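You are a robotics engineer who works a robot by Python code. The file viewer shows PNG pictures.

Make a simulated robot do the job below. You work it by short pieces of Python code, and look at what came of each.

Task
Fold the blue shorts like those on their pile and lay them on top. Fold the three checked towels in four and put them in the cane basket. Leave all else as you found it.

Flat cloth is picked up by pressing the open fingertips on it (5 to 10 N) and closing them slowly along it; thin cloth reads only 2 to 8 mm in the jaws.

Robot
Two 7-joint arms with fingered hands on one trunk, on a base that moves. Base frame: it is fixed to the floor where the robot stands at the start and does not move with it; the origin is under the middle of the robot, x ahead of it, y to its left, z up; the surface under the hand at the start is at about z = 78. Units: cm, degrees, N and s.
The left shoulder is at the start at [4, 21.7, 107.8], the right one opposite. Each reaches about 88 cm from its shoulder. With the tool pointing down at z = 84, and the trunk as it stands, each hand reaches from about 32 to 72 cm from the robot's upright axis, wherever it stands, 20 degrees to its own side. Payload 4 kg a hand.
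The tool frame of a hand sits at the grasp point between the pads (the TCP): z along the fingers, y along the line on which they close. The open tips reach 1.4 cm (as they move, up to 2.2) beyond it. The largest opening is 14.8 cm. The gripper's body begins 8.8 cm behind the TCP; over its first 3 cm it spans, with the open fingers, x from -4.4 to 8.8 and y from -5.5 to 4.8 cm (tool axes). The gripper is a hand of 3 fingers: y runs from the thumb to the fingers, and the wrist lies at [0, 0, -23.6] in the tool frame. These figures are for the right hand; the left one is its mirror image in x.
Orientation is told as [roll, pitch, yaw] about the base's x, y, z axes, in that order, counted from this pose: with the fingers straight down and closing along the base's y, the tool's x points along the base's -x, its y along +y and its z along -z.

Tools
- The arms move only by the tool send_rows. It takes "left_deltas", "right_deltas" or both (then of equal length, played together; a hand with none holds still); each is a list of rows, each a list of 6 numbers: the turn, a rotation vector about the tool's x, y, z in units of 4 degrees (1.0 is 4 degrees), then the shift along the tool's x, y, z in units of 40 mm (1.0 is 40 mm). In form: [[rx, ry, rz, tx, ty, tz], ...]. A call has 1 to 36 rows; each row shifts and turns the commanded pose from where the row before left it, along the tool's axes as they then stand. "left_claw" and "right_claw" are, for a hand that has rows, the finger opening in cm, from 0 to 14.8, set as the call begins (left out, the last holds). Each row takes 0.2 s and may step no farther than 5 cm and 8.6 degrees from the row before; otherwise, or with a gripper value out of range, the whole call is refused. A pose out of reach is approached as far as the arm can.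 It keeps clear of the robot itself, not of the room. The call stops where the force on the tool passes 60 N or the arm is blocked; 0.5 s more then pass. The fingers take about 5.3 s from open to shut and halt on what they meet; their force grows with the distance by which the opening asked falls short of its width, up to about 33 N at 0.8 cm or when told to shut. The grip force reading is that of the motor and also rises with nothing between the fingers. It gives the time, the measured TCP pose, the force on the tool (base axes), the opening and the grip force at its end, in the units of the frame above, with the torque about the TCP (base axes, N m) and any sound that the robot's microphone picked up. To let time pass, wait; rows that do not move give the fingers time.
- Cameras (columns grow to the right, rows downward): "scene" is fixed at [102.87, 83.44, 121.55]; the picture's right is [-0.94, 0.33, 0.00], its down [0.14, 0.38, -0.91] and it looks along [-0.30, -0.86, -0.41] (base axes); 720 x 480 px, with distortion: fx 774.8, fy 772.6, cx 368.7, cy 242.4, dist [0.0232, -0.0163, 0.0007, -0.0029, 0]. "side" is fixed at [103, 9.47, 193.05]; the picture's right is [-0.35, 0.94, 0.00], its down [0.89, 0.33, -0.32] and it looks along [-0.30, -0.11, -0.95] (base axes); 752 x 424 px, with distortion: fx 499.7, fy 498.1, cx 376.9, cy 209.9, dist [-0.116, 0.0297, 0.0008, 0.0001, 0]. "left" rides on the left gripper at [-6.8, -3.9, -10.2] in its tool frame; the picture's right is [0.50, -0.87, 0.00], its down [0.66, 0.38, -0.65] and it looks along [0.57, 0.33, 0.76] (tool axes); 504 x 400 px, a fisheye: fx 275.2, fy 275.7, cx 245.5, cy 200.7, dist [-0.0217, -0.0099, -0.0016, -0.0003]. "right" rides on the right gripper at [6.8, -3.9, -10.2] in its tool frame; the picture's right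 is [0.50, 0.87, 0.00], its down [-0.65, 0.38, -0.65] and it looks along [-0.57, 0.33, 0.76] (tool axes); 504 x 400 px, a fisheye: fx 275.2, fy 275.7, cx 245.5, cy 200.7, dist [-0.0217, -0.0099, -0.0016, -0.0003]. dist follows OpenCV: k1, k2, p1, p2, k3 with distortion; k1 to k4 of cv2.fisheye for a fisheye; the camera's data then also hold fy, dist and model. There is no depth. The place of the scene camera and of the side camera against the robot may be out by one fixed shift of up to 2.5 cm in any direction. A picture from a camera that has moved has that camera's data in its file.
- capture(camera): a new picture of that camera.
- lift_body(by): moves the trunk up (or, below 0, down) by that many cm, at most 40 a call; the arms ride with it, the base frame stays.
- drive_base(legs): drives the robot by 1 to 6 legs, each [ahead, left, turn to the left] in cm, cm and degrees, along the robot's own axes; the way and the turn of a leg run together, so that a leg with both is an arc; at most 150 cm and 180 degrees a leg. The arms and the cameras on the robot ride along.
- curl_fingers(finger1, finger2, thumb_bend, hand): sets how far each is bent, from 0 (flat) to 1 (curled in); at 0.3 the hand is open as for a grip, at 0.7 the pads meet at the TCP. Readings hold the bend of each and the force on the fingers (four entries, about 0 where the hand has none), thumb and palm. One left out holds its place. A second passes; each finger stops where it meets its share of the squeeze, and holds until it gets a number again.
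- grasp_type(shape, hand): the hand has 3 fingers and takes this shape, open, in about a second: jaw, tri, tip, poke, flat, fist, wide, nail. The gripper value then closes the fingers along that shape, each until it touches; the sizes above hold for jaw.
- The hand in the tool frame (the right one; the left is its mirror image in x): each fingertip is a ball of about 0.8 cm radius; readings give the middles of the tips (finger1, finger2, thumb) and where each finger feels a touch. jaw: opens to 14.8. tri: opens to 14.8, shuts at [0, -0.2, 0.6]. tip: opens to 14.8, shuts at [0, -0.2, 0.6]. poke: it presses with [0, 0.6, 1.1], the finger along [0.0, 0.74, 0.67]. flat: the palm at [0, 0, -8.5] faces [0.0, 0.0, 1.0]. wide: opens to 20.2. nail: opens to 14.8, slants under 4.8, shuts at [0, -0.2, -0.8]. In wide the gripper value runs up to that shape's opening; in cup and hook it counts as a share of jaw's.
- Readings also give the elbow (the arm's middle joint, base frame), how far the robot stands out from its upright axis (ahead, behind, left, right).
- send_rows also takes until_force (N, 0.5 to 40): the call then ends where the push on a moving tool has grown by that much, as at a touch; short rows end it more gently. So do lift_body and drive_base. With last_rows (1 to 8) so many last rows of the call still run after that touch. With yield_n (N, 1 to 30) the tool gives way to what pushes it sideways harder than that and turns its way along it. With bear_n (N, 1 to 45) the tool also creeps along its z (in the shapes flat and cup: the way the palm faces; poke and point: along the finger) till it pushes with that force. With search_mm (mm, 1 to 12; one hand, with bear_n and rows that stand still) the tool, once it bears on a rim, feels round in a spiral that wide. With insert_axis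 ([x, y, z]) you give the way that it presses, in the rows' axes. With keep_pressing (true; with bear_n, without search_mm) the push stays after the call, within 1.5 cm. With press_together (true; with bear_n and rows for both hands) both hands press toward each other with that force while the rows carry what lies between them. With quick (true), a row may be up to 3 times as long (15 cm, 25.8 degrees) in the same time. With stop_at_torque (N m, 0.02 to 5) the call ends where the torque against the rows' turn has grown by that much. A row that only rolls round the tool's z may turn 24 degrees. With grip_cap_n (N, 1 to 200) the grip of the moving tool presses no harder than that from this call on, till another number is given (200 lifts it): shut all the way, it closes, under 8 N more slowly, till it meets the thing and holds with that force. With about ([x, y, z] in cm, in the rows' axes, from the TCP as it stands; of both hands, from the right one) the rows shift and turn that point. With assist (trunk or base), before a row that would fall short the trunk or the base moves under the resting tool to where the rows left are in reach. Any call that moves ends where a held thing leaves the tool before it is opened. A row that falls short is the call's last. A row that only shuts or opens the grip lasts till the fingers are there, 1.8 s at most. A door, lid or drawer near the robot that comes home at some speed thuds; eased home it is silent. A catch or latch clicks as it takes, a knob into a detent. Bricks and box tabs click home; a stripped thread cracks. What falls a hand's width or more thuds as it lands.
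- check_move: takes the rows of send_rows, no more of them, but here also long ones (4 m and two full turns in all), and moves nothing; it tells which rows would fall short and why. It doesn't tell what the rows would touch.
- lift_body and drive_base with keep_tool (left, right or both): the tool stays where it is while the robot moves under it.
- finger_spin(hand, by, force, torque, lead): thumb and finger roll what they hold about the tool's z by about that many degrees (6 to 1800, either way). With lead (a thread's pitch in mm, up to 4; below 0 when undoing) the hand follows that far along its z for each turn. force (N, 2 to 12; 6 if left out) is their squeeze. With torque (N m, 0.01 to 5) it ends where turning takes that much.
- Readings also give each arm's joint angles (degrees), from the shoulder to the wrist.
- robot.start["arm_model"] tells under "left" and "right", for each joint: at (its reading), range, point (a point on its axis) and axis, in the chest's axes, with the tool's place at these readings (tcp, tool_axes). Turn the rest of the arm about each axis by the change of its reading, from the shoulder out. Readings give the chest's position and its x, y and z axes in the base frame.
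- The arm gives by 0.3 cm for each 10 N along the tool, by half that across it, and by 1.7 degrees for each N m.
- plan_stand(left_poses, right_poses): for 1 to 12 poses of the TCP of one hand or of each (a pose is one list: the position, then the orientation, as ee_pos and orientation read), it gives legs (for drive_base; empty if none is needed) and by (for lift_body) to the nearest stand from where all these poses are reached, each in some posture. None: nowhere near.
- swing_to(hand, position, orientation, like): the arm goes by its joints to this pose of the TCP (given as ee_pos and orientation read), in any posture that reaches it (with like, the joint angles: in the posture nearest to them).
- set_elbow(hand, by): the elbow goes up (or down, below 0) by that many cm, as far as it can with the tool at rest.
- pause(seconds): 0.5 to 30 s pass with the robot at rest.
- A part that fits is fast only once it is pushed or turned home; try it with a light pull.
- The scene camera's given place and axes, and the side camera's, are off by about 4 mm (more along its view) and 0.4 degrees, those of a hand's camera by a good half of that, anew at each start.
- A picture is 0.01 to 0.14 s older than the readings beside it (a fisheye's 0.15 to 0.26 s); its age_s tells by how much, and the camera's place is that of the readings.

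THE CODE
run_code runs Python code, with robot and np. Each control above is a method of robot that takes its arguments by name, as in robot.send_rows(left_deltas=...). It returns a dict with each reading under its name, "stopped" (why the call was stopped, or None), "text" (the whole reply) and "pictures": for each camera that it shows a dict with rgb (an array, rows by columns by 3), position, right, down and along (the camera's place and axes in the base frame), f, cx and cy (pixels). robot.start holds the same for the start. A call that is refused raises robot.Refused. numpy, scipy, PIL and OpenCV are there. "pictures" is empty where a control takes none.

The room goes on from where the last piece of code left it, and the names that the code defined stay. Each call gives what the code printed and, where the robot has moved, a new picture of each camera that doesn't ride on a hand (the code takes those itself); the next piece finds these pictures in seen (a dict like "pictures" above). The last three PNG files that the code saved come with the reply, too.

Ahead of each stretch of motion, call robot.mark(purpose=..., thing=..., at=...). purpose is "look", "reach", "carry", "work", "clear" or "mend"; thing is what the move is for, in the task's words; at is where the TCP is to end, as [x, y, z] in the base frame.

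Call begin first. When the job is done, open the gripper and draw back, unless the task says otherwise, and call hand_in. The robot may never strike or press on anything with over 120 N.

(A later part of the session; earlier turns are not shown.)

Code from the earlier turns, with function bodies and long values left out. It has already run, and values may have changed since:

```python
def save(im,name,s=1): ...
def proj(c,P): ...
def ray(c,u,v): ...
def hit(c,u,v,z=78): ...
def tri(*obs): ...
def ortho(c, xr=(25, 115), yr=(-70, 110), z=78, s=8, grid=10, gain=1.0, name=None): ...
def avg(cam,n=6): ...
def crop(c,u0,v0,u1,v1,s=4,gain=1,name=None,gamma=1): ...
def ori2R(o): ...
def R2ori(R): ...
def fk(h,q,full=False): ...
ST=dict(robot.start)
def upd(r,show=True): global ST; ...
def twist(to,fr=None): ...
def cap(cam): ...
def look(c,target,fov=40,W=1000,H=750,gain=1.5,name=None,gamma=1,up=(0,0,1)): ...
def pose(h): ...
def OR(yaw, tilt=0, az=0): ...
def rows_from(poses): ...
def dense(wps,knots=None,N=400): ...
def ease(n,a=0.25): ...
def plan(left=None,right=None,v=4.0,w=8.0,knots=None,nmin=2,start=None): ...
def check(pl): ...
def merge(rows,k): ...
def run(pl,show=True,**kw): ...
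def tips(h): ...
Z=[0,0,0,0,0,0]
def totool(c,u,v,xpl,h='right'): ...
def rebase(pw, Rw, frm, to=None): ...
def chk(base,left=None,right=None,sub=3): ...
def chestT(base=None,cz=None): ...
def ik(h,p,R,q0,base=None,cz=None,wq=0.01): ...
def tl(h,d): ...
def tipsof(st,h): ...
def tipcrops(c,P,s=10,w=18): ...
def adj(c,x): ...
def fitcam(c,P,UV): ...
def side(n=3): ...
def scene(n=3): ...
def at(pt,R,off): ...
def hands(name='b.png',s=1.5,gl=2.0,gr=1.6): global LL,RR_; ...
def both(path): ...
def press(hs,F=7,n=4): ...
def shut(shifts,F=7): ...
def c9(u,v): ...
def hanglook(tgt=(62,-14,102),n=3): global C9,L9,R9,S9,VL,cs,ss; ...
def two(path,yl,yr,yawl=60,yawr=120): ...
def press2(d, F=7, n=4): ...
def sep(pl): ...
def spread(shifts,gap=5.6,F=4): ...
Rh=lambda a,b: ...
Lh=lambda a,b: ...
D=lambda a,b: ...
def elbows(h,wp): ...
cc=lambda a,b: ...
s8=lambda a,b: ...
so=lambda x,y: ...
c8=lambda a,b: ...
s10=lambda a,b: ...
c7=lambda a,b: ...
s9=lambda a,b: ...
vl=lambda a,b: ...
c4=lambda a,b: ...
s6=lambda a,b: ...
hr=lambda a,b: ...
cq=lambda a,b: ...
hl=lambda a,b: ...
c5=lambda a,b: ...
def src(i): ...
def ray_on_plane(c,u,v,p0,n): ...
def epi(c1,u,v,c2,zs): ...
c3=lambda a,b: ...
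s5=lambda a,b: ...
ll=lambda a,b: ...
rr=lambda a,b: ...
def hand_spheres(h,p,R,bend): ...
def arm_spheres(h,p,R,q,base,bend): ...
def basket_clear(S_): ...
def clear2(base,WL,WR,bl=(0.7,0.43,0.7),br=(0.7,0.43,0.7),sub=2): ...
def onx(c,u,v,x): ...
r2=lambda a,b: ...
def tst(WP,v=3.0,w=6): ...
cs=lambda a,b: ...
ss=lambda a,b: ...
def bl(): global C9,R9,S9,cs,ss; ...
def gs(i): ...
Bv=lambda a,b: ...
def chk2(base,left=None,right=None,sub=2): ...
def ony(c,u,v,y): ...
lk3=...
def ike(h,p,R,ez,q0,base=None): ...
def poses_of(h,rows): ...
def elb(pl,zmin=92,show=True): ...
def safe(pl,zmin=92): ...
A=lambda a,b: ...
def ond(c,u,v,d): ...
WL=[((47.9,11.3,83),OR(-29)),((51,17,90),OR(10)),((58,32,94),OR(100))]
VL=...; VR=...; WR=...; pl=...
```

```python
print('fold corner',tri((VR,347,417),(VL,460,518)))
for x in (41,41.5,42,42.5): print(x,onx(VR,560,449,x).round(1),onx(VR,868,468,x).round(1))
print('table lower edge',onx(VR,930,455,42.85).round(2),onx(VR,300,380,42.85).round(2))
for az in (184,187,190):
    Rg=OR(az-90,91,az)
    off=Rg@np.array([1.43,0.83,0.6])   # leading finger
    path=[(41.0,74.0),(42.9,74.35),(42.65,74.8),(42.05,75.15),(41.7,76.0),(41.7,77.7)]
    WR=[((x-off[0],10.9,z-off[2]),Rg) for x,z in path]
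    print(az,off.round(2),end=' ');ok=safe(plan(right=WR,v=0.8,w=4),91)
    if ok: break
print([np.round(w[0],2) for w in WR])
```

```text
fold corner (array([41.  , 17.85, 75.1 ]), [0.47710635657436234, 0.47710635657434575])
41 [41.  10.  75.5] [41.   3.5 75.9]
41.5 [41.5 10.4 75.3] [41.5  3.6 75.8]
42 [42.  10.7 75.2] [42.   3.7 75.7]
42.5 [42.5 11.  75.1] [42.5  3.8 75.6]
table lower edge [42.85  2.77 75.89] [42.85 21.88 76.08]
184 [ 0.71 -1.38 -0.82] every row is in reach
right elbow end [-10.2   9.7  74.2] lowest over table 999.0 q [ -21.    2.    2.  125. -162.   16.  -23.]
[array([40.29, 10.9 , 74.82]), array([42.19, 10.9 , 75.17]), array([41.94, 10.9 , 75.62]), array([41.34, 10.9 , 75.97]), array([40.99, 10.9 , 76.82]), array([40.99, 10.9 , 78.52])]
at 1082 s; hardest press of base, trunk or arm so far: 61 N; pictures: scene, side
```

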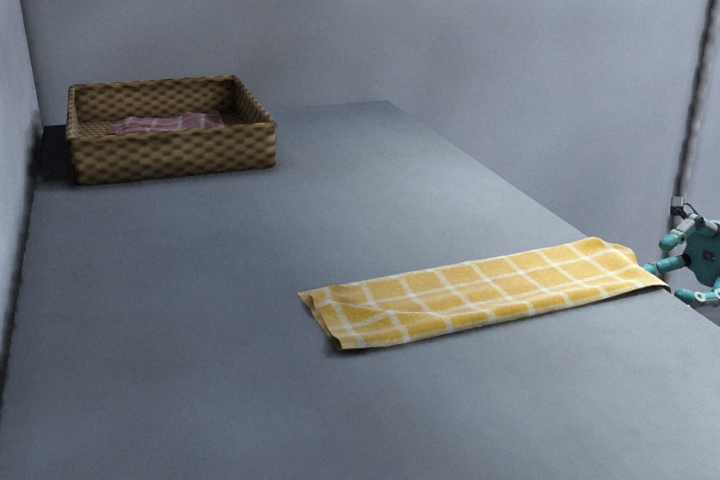

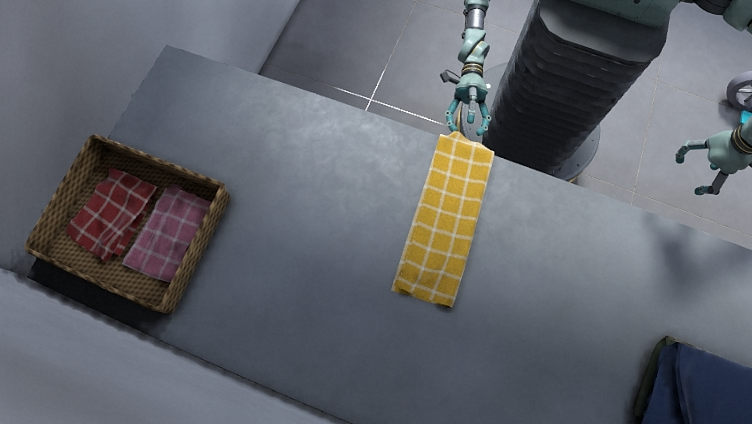

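```python
upd(robot.curl_fingers(finger1=0.66,finger2=0.66,thumb_bend=0.38,hand='right'),False);print(ST['right_bend'],ST['right_fingertips'])
Rg=OR(94,91,184);ft=np.array(ST['right_fingertips']);offs=[Rg@f for f in ft[:2]];off=max(offs,key=lambda o:o[0]);print([o.round(2) for o in offs])
T=lambda x,z:((x-off[0],11.1,z-off[2]),Rg)
pl=plan(right=[T(40.2,73.7),T(43.0,73.9)],v=1.2,w=4)
if safe(pl,91):
    r=run(pl,until_force=5);print(tips('right'))
    R9=avg('right',3);L9=avg('left',3)
    VR=look(R9,(42,11,76.5),80,W=1100,H=750,gain=1.3,name='a.png')
    VL=look(L9,(41,11,77),25,W=900,H=700,gain=1.3,name='b.png')
```

```text
[0.66, 0.66, 0.4] [[1.43, 0.8, 0.59], [-1.3, 0.76, 0.64], [0.0, -6.68, 0.56]]
[array([ 0.7 , -1.38, -0.79]), array([ 0.56,  1.34, -0.75])]
every row is in reach
right elbow end [-9.1  8.5 74. ] lowest over table 999.0 q [ -19.    4.   -1.  116. -162.    7.  -18.]
t 1085.8 stopped: None base [-4.14, 32.64, -0.2] chest z 109.41
  left [38.37, 62.78, 93.66] [0.0, 0.2, 100.2] F [1.0, 0.6, -0.6] gap 7.6 grip 0.1 ff [0.0, 0.0, 0.0, 0.0, 0.0, 0.0] q [105.0, 59.2, -94.3, 115.5, -118.0, 115.6, 28.0]
  right [42.33, 11.09, 74.65] [-91.1, -0.1, 93.9] F [2.4, 0.9, 2.1] gap 6.07 grip 0.1 ff [0.1, 0.0, 0.0, 0.1, 0.0, 0.0] q [-19.1, 3.4, -0.2, 115.9, -157.0, 6.8, -22.9]
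[[43.02  9.8  73.99]
 [42.89 12.43 73.9 ]
 [42.76 11.11 81.34]]
at 1086 s; hardest press of base, trunk or arm so far: 61 N; pictures: scene, side, a.png, b.png
```

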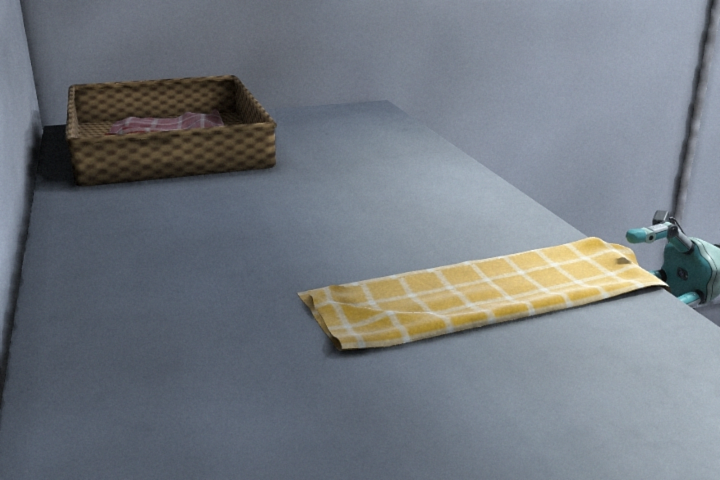

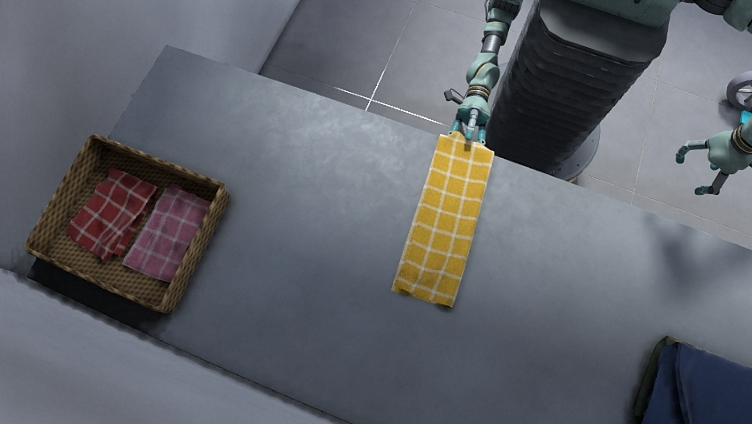

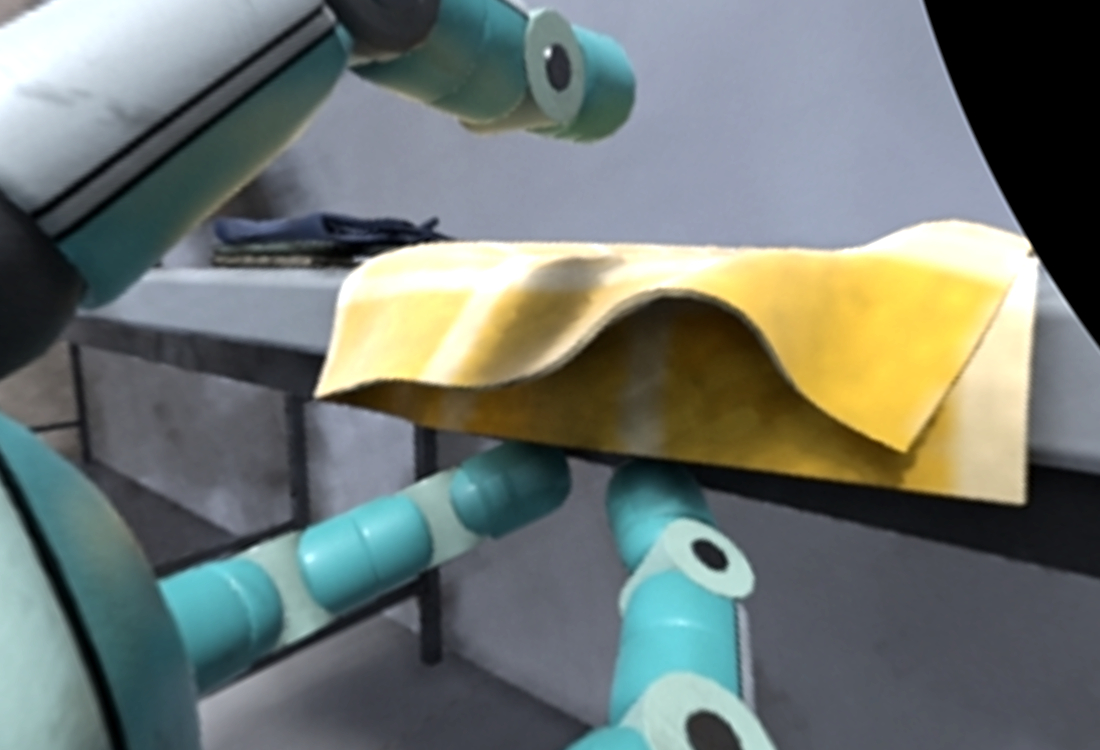

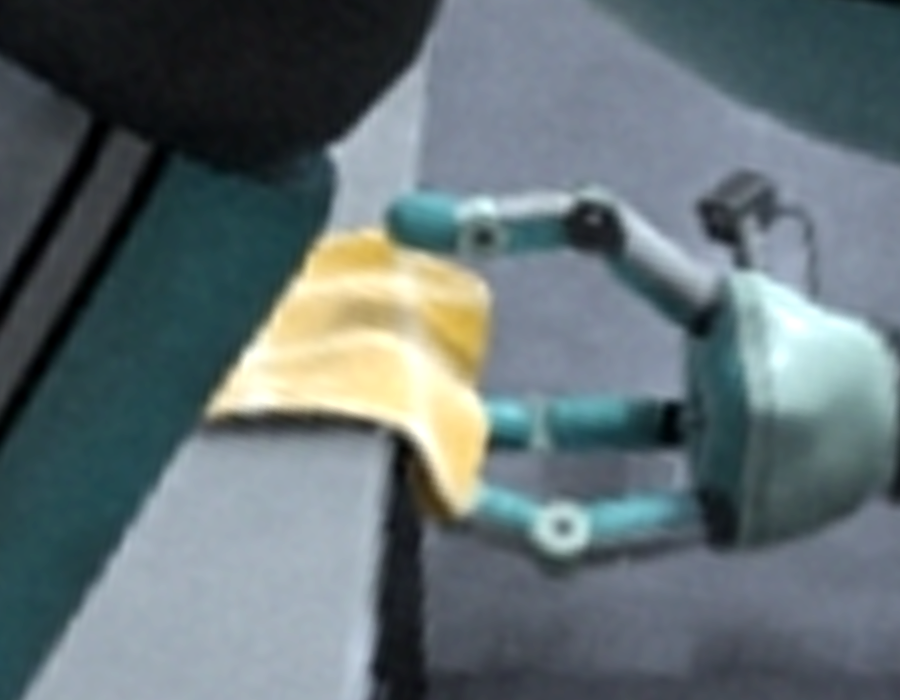

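```python
pl=plan(right=[T(42.85,74.65),T(42.08,75.1),T(41.68,76.0),T(41.68,77.8)],v=0.5,w=4)
if safe(pl,91):
    r=run(pl,until_force=4);print(tips('right'))
    R9=avg('right',3);L9=avg('left',3);S9=side(3)
    VR=look(R9,(41.5,11,78),80,W=1100,H=750,gain=1.2,name='a.png')
    VL=look(L9,(41,11,78),25,W=900,H=700,gain=1.3,name='b.png')
    ortho(S9,(32,52),(0,22),z=79,s=36,grid=1,gain=1.2,name='c.png')
```

```text
every row is in reach
right elbow end [-10.2  10.1  74.3] lowest over table 999.0 q [ -21.    1.    2.  125. -161.   16.  -25.]
t 1088.7 stopped: None base [-4.14, 32.64, -0.2] chest z 109.43
  left [38.36, 62.78, 93.65] [0.0, 0.2, 100.2] F [0.7, 0.6, -1.0] gap 7.6 grip 0.0 ff [0.1, 0.0, 0.1, 0.0, 0.0, 0.0] q [104.9, 59.2, -94.3, 115.5, -118.0, 115.5, 28.0]
  right [41.02, 11.13, 78.61] [-91.0, 0.0, 94.4] F [2.5, 0.9, 1.2] gap 6.07 grip 0.1 ff [0.1, 0.1, 0.0, 0.0, 0.0, 0.0] q [-20.6, -0.1, 3.6, 125.1, -153.7, 17.6, -32.9]
[[41.72  9.84 77.95]
 [41.57 12.48 77.86]
 [41.46 11.16 85.3 ]]
at 1089 s; hardest press of base, trunk or arm so far: 61 N; pictures: scene, side, a.png, b.png, c.png
```

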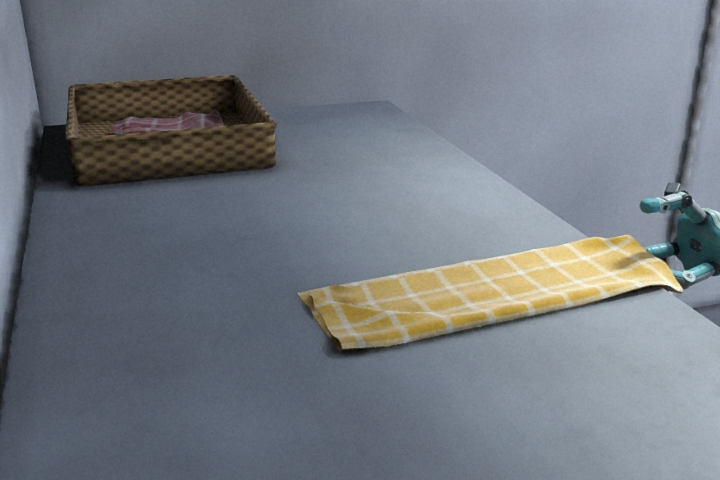

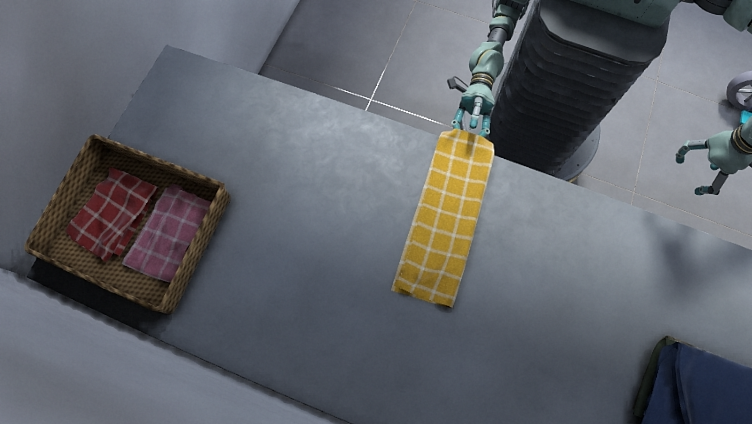

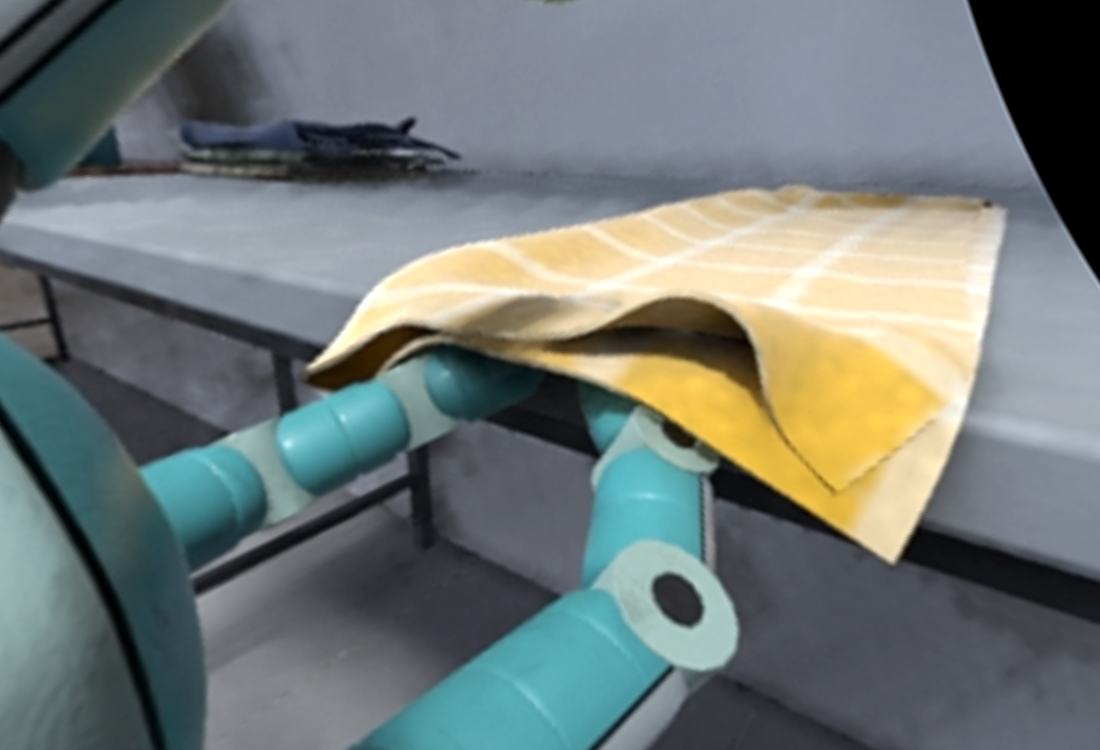

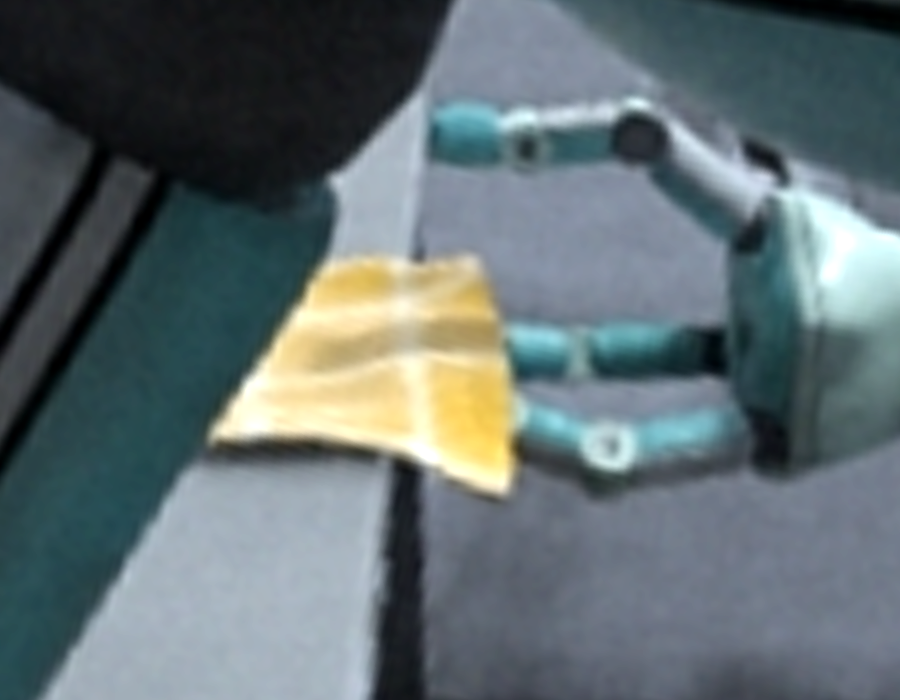

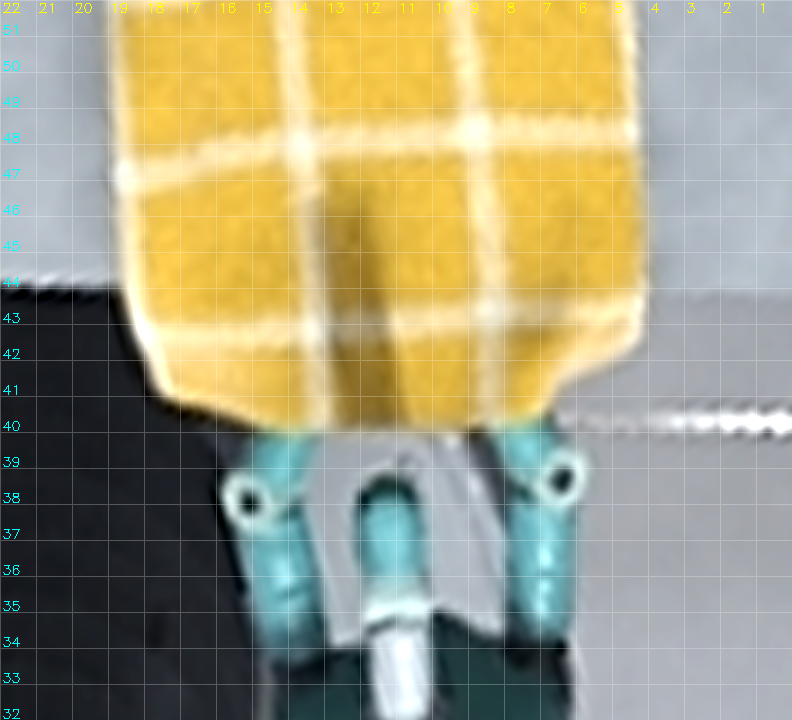

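```python
upd(robot.curl_fingers(finger1=0.7,finger2=0.7,thumb_bend=0.72,hand='right'),False);print(ST['right_bend'],ST['right_fingertips'])
r=upd(robot.send_rows(right_deltas=[Z],right_claw=0));print(ST['right_fingertips'])
R9=avg('right',3)
VR=look(R9,pose('right')[0],55,W=1000,H=800,gain=1.2,name='a.png')
WP=[((47,10,83.5),OR(103,87,193)),((54.5,8,91),OR(110,80,200)),((59,6.5,103),OR(108,66,198)),((58,7,119),OR(99,49,189)),((56.5,8,134),OR(90,36,180))]
pl=plan(right=WP,v=3.0,w=6);safe(pl,91)
```

```text
[0.69, 0.69, 0.7] [[0.68, 0.62, 0.76], [-0.71, 0.62, 0.58], [0.01, -1.02, 0.63]]
t 1091.1 stopped: None base [-4.14, 32.64, -0.2] chest z 109.43
  left [38.36, 62.79, 93.66] [0.0, 0.2, 100.2] F [0.8, 0.5, -0.9] gap 7.6 grip 0.1 ff [0.1, 0.0, 0.0, 0.1, 0.0, 0.0] q [104.9, 59.2, -94.3, 115.5, -118.0, 115.6, 28.0]
  right [41.03, 11.12, 78.61] [-91.0, 0.0, 94.4] F [2.6, 1.2, 1.5] gap 0.0 grip 33.0 ff [0.1, 0.1, 0.0, 0.0, 0.0, 0.0] q [-20.6, -0.1, 3.6, 125.1, -153.7, 17.6, -32.9]
[[0.51, 0.41, 0.85], [-0.46, 0.37, 0.7], [0.05, -1.17, 0.69]]
every row is in reach
right elbow end [ 27.1  -0.3 131.4] lowest over table 999.0 q [ 127.   22.  -65.   49. -161.  141.  -30.]
at 1092 s; hardest press of base, trunk or arm so far: 61 N; pictures: scene, side, a.png
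```

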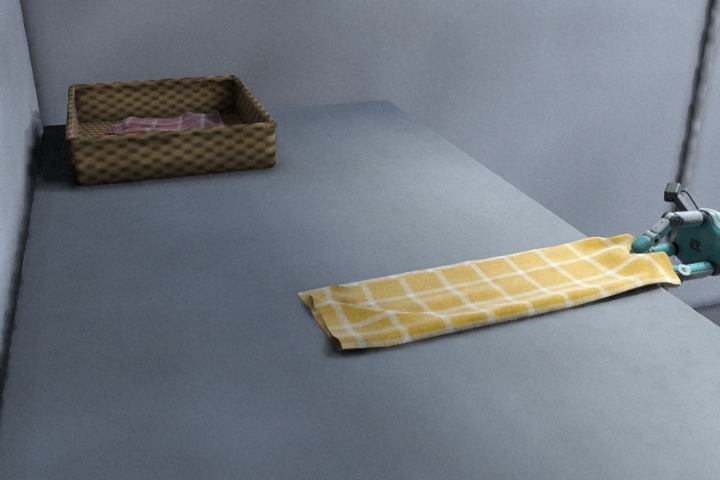

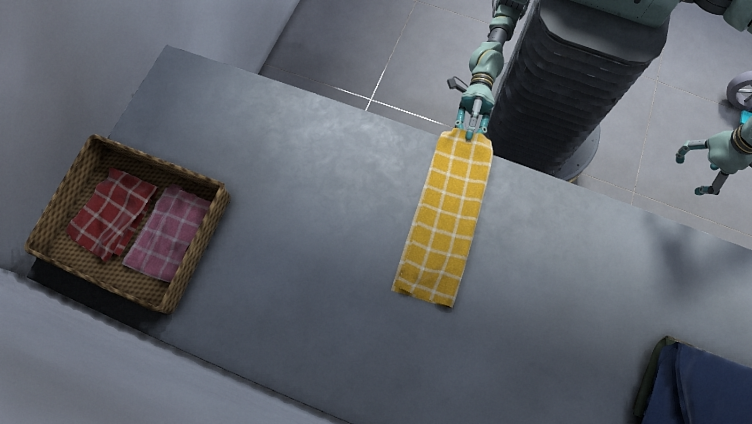

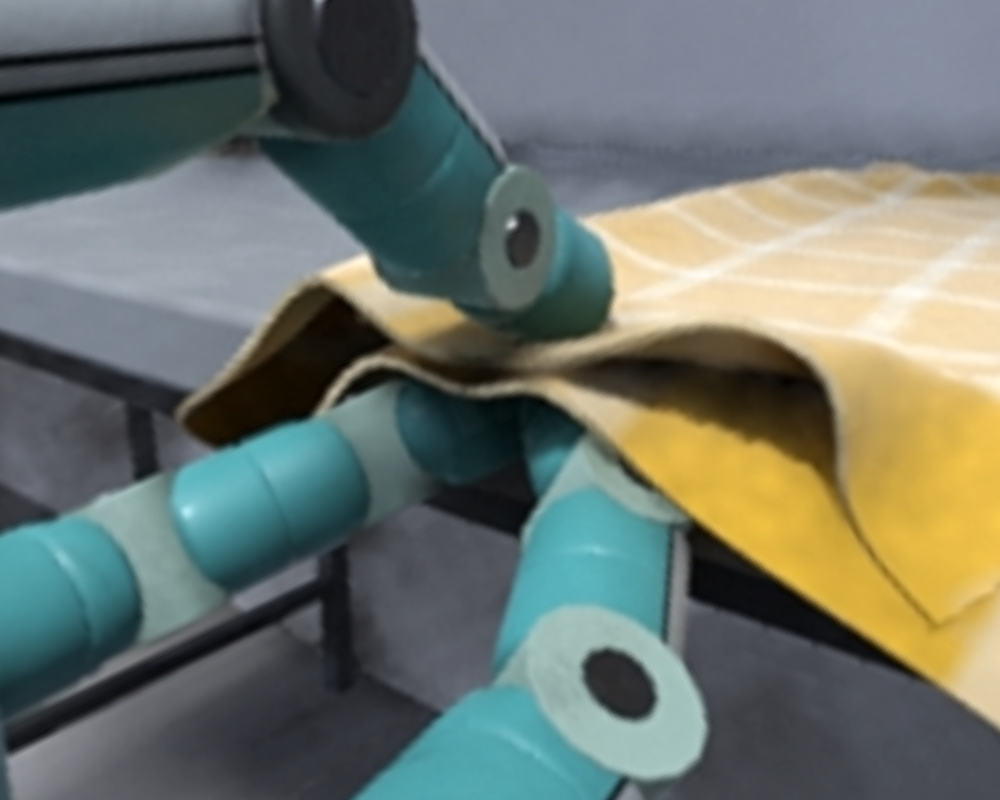

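```python
robot.mark(purpose='carry',thing='yellow checked towel',at=[56.5,8,134])
pl=plan(right=WP,v=3.0,w=6);rows=pl['right_deltas'];print(len(rows))
r=upd(robot.send_rows(right_deltas=rows[:9]));print(ST['right_fingertips'])
R9=avg('right',2);C9=scene(2)
VR=look(R9,pose('right')[0],70,W=1000,H=800,gain=1.2,name='a.png')
VB=look(C9,(60,11,85),35,W=1200,H=700,gain=1.3,name='c.png')
```

```text
27
t 1094.4 stopped: None base [-4.14, 32.64, -0.2] chest z 109.39
  left [38.36, 62.75, 93.67] [0.0, 0.1, 100.2] F [0.9, 0.4, -0.6] gap 7.6 grip 0.1 ff [0.0, 0.0, 0.0, 0.0, 0.1, 0.1] q [105.0, 59.4, -94.3, 115.7, -118.0, 115.6, 28.1]
  right [54.49, 7.99, 90.97] [-79.9, 0.2, 109.9] F [2.1, 1.5, 2.7] gap 0.0 grip 33.4 ff [0.0, 0.0, 0.0, 0.0, 0.0, 0.0] q [14.8, 17.3, 7.9, 122.3, -159.4, 69.7, -31.7]
[[0.51, 0.41, 0.85], [-0.67, 0.32, 0.66], [0.05, -1.17, 0.69]]
at 1095 s; hardest press of base, trunk or arm so far: 61 N; pictures: scene, side, a.png, c.png
```

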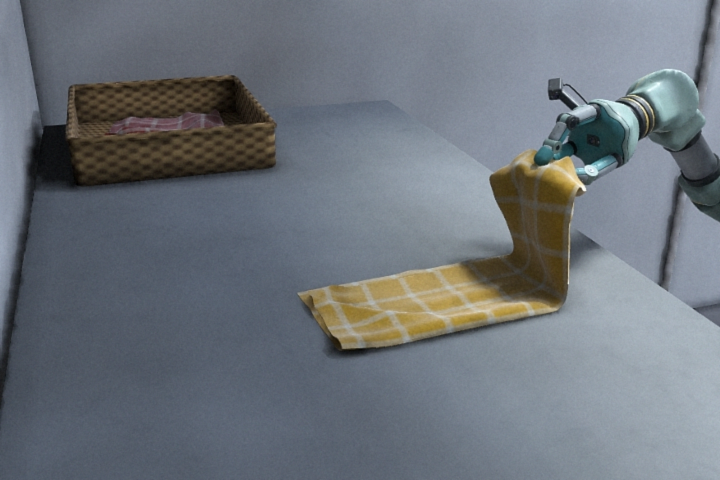

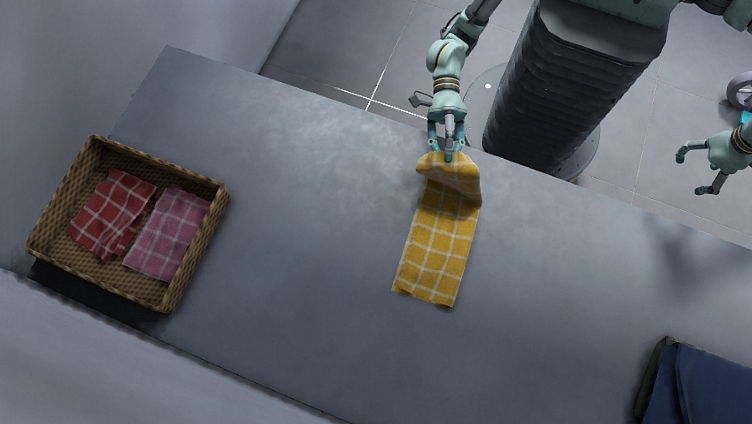

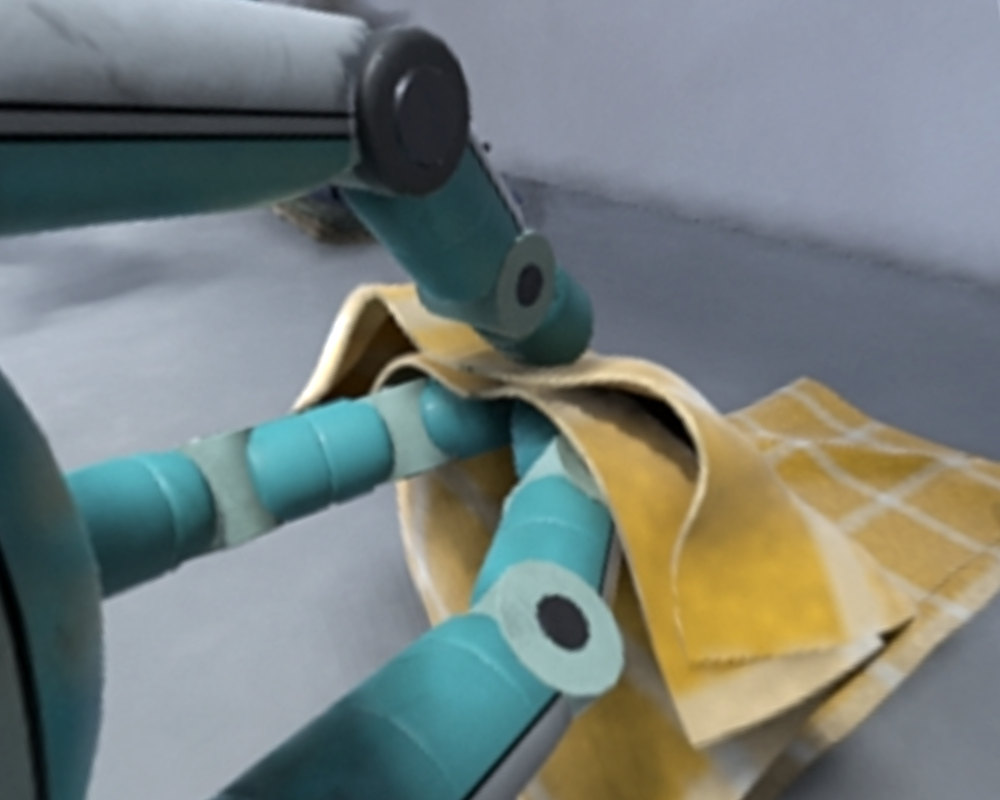

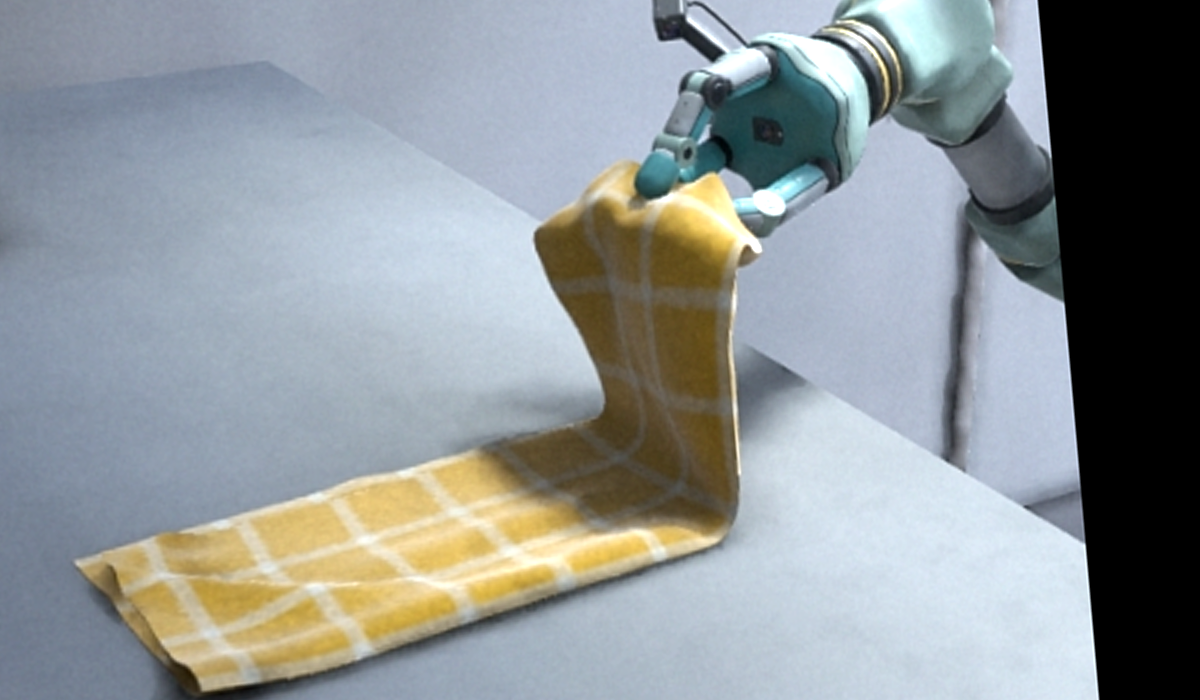

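```python
import inspect
print(pose('right'))
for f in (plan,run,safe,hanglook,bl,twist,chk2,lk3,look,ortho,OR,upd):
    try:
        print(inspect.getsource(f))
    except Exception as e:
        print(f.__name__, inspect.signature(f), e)
print(type(rows), len(rows))
```

```text
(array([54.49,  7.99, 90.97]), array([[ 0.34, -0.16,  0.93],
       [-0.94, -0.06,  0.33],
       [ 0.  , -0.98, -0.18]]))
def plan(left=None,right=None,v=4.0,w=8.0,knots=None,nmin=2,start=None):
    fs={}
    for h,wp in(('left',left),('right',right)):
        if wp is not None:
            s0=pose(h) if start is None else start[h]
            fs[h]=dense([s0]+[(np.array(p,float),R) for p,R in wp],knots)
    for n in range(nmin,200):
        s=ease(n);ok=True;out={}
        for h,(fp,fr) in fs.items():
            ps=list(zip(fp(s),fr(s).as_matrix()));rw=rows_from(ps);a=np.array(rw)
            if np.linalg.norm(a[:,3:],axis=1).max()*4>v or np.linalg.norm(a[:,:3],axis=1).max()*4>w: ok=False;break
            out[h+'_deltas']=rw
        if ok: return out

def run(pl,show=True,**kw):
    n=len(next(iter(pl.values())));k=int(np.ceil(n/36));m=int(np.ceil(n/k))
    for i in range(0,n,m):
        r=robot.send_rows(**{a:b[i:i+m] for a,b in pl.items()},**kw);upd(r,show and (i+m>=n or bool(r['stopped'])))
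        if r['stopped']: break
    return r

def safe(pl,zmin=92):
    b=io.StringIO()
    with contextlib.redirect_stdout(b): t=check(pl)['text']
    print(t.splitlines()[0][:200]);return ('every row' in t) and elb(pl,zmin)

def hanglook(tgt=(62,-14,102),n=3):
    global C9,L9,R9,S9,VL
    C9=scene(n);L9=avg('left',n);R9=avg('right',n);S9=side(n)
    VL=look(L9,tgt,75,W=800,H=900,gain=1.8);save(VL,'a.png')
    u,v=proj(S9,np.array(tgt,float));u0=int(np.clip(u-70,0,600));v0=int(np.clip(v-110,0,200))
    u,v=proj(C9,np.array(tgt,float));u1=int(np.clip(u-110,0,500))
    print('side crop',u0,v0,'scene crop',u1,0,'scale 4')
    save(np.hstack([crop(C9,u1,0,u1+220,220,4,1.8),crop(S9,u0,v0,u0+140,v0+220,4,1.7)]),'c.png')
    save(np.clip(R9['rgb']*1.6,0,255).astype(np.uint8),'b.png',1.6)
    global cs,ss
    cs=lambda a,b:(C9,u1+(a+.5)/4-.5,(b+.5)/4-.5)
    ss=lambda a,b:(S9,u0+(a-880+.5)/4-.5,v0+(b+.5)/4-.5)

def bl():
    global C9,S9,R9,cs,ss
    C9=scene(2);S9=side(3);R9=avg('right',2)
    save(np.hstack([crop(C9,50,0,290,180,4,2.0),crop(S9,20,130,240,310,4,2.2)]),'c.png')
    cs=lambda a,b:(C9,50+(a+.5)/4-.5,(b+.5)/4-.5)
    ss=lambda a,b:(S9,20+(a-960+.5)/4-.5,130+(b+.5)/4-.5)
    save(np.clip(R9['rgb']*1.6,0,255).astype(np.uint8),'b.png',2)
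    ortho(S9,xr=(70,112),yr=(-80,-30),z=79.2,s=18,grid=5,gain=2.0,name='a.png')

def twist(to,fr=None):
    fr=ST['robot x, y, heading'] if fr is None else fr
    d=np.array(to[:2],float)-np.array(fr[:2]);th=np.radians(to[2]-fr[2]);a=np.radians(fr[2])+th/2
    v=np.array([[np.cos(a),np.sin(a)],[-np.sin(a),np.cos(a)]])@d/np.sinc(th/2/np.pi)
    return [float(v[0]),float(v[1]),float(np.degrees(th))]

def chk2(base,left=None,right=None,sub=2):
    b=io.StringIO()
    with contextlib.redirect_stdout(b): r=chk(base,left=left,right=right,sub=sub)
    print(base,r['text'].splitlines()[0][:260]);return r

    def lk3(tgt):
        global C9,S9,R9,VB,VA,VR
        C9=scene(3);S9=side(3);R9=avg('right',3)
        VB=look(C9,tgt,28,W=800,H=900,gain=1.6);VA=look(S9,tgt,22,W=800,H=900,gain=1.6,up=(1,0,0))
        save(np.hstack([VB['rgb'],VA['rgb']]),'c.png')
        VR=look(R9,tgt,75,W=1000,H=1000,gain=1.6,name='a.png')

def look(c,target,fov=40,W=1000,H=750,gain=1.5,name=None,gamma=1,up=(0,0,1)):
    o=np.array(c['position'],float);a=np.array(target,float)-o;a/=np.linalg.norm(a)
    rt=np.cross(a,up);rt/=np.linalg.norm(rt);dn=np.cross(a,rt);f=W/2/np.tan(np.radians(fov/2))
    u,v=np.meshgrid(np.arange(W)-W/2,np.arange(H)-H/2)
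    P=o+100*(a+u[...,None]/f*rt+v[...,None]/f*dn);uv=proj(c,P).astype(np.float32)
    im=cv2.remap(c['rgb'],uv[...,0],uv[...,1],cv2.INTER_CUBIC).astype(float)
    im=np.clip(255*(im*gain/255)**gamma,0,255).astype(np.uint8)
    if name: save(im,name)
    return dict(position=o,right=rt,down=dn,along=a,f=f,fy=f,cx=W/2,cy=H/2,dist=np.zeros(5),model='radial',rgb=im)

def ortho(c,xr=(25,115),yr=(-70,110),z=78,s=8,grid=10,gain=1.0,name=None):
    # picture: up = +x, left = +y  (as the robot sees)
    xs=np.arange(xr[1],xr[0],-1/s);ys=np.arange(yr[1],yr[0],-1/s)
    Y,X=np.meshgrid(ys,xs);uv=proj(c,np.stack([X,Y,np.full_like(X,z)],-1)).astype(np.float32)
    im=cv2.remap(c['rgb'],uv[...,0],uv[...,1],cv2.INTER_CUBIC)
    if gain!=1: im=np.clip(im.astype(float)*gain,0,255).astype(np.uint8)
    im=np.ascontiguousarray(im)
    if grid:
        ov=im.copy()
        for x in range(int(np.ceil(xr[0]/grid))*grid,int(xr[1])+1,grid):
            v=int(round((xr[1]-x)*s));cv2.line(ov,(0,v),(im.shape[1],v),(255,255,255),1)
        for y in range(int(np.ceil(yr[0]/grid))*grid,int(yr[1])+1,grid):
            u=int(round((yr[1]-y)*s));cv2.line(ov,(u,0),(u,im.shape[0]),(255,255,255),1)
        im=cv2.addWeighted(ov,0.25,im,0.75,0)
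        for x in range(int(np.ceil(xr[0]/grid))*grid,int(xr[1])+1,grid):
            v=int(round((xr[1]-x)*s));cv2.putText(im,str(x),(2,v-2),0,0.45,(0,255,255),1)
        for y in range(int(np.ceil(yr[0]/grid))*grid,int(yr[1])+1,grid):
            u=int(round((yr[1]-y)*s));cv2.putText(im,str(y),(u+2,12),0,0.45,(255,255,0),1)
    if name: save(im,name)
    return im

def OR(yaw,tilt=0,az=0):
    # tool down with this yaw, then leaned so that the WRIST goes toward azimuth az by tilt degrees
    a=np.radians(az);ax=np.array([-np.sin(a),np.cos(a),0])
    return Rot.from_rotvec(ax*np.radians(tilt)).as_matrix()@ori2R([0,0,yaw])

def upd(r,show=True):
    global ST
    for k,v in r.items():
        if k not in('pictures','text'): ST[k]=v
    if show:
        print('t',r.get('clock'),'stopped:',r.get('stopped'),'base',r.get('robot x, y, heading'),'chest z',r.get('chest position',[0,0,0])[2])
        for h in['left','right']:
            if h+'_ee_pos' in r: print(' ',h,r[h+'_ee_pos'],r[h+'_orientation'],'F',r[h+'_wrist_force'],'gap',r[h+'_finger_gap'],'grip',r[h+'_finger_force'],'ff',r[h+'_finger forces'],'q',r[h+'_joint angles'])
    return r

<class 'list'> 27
at 1095 s; hardest press of base, trunk or arm so far: 61 N; pictures: none, as the robot has not moved
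```

```python
pl=plan(right=[((59,6.5,103),OR(108,66,198)),((58,7,119),OR(99,49,189)),((56.5,8,134),OR(90,36,180))],v=3.2,w=6)
print(len(pl['right_deltas']))
ok=safe(pl,zmin=91);print(ok)
pl0={'right_deltas':rows[9:]}
print(safe(pl0,zmin=91))
print(ST['right_finger_gap'],ST['right_finger_force'],ST['right_joint angles'],ST.get('right_elbow'))
```

```text
17
every row is in reach
right elbow end [ 27.1  -0.3 131.4] lowest over table 999.0 q [ 127.   22.  -65.   49. -161.  141.  -30.]
True
every row is in reach
right elbow end [ 27.1  -0.2 131.4] lowest over table 999.0 q [ 127.   22.  -65.   49. -161.  141.  -30.]
True
0.0 33.4 [14.8, 17.3, 7.9, 122.3, -159.4, 69.7, -31.7] [11.5, -0.4, 76.6]
at 1098 s; hardest press of base, trunk or arm so far: 61 N; pictures: scene, side
```

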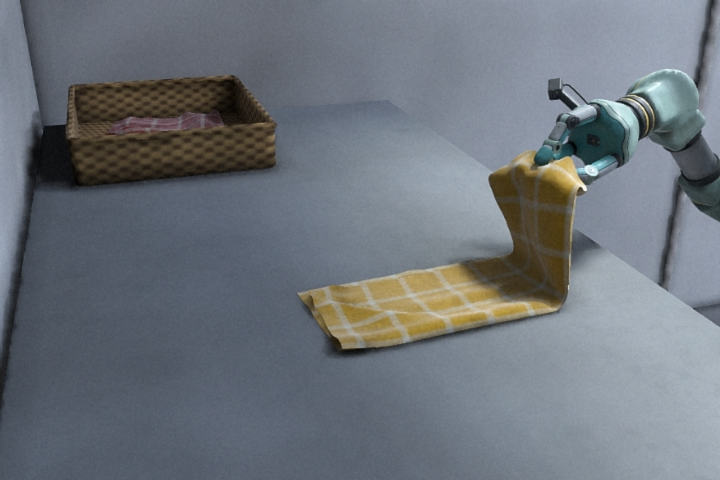

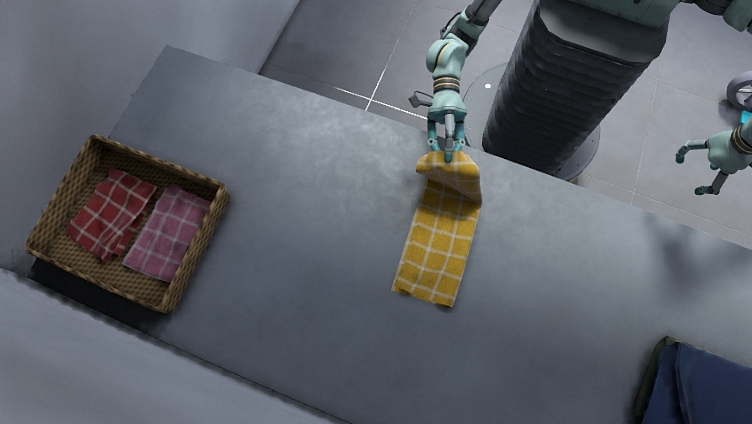

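```python
robot.mark(purpose='carry',thing='yellow checked towel',at=[56.5,8,134])
r=run(pl0)
hanglook((59,9,112))
```

```text
t 1102.1 stopped: None base [-4.14, 32.64, -0.2] chest z 109.29
  left [38.38, 62.75, 93.66] [0.0, 0.2, 100.2] F [0.8, 0.7, -1.0] gap 7.6 grip 0.0 ff [0.1, 0.1, 0.0, 0.0, 0.0, 0.0] q [104.6, 59.4, -93.4, 115.8, -118.4, 116.4, 27.8]
  right [56.51, 8.01, 133.99] [-36.2, 0.0, 89.6] F [0.1, -0.2, 0.2] gap 0.0 grip 32.9 ff [0.0, 0.1, 0.0, 0.1, 0.0, 0.1] q [132.6, 24.0, -80.2, 50.0, -140.7, 129.6, -20.4]
side crop 390 21 scene crop 422 0 scale 4
at 1103 s; hardest press of base, trunk or arm so far: 61 N; pictures: scene, side, a.png, c.png, b.png
```

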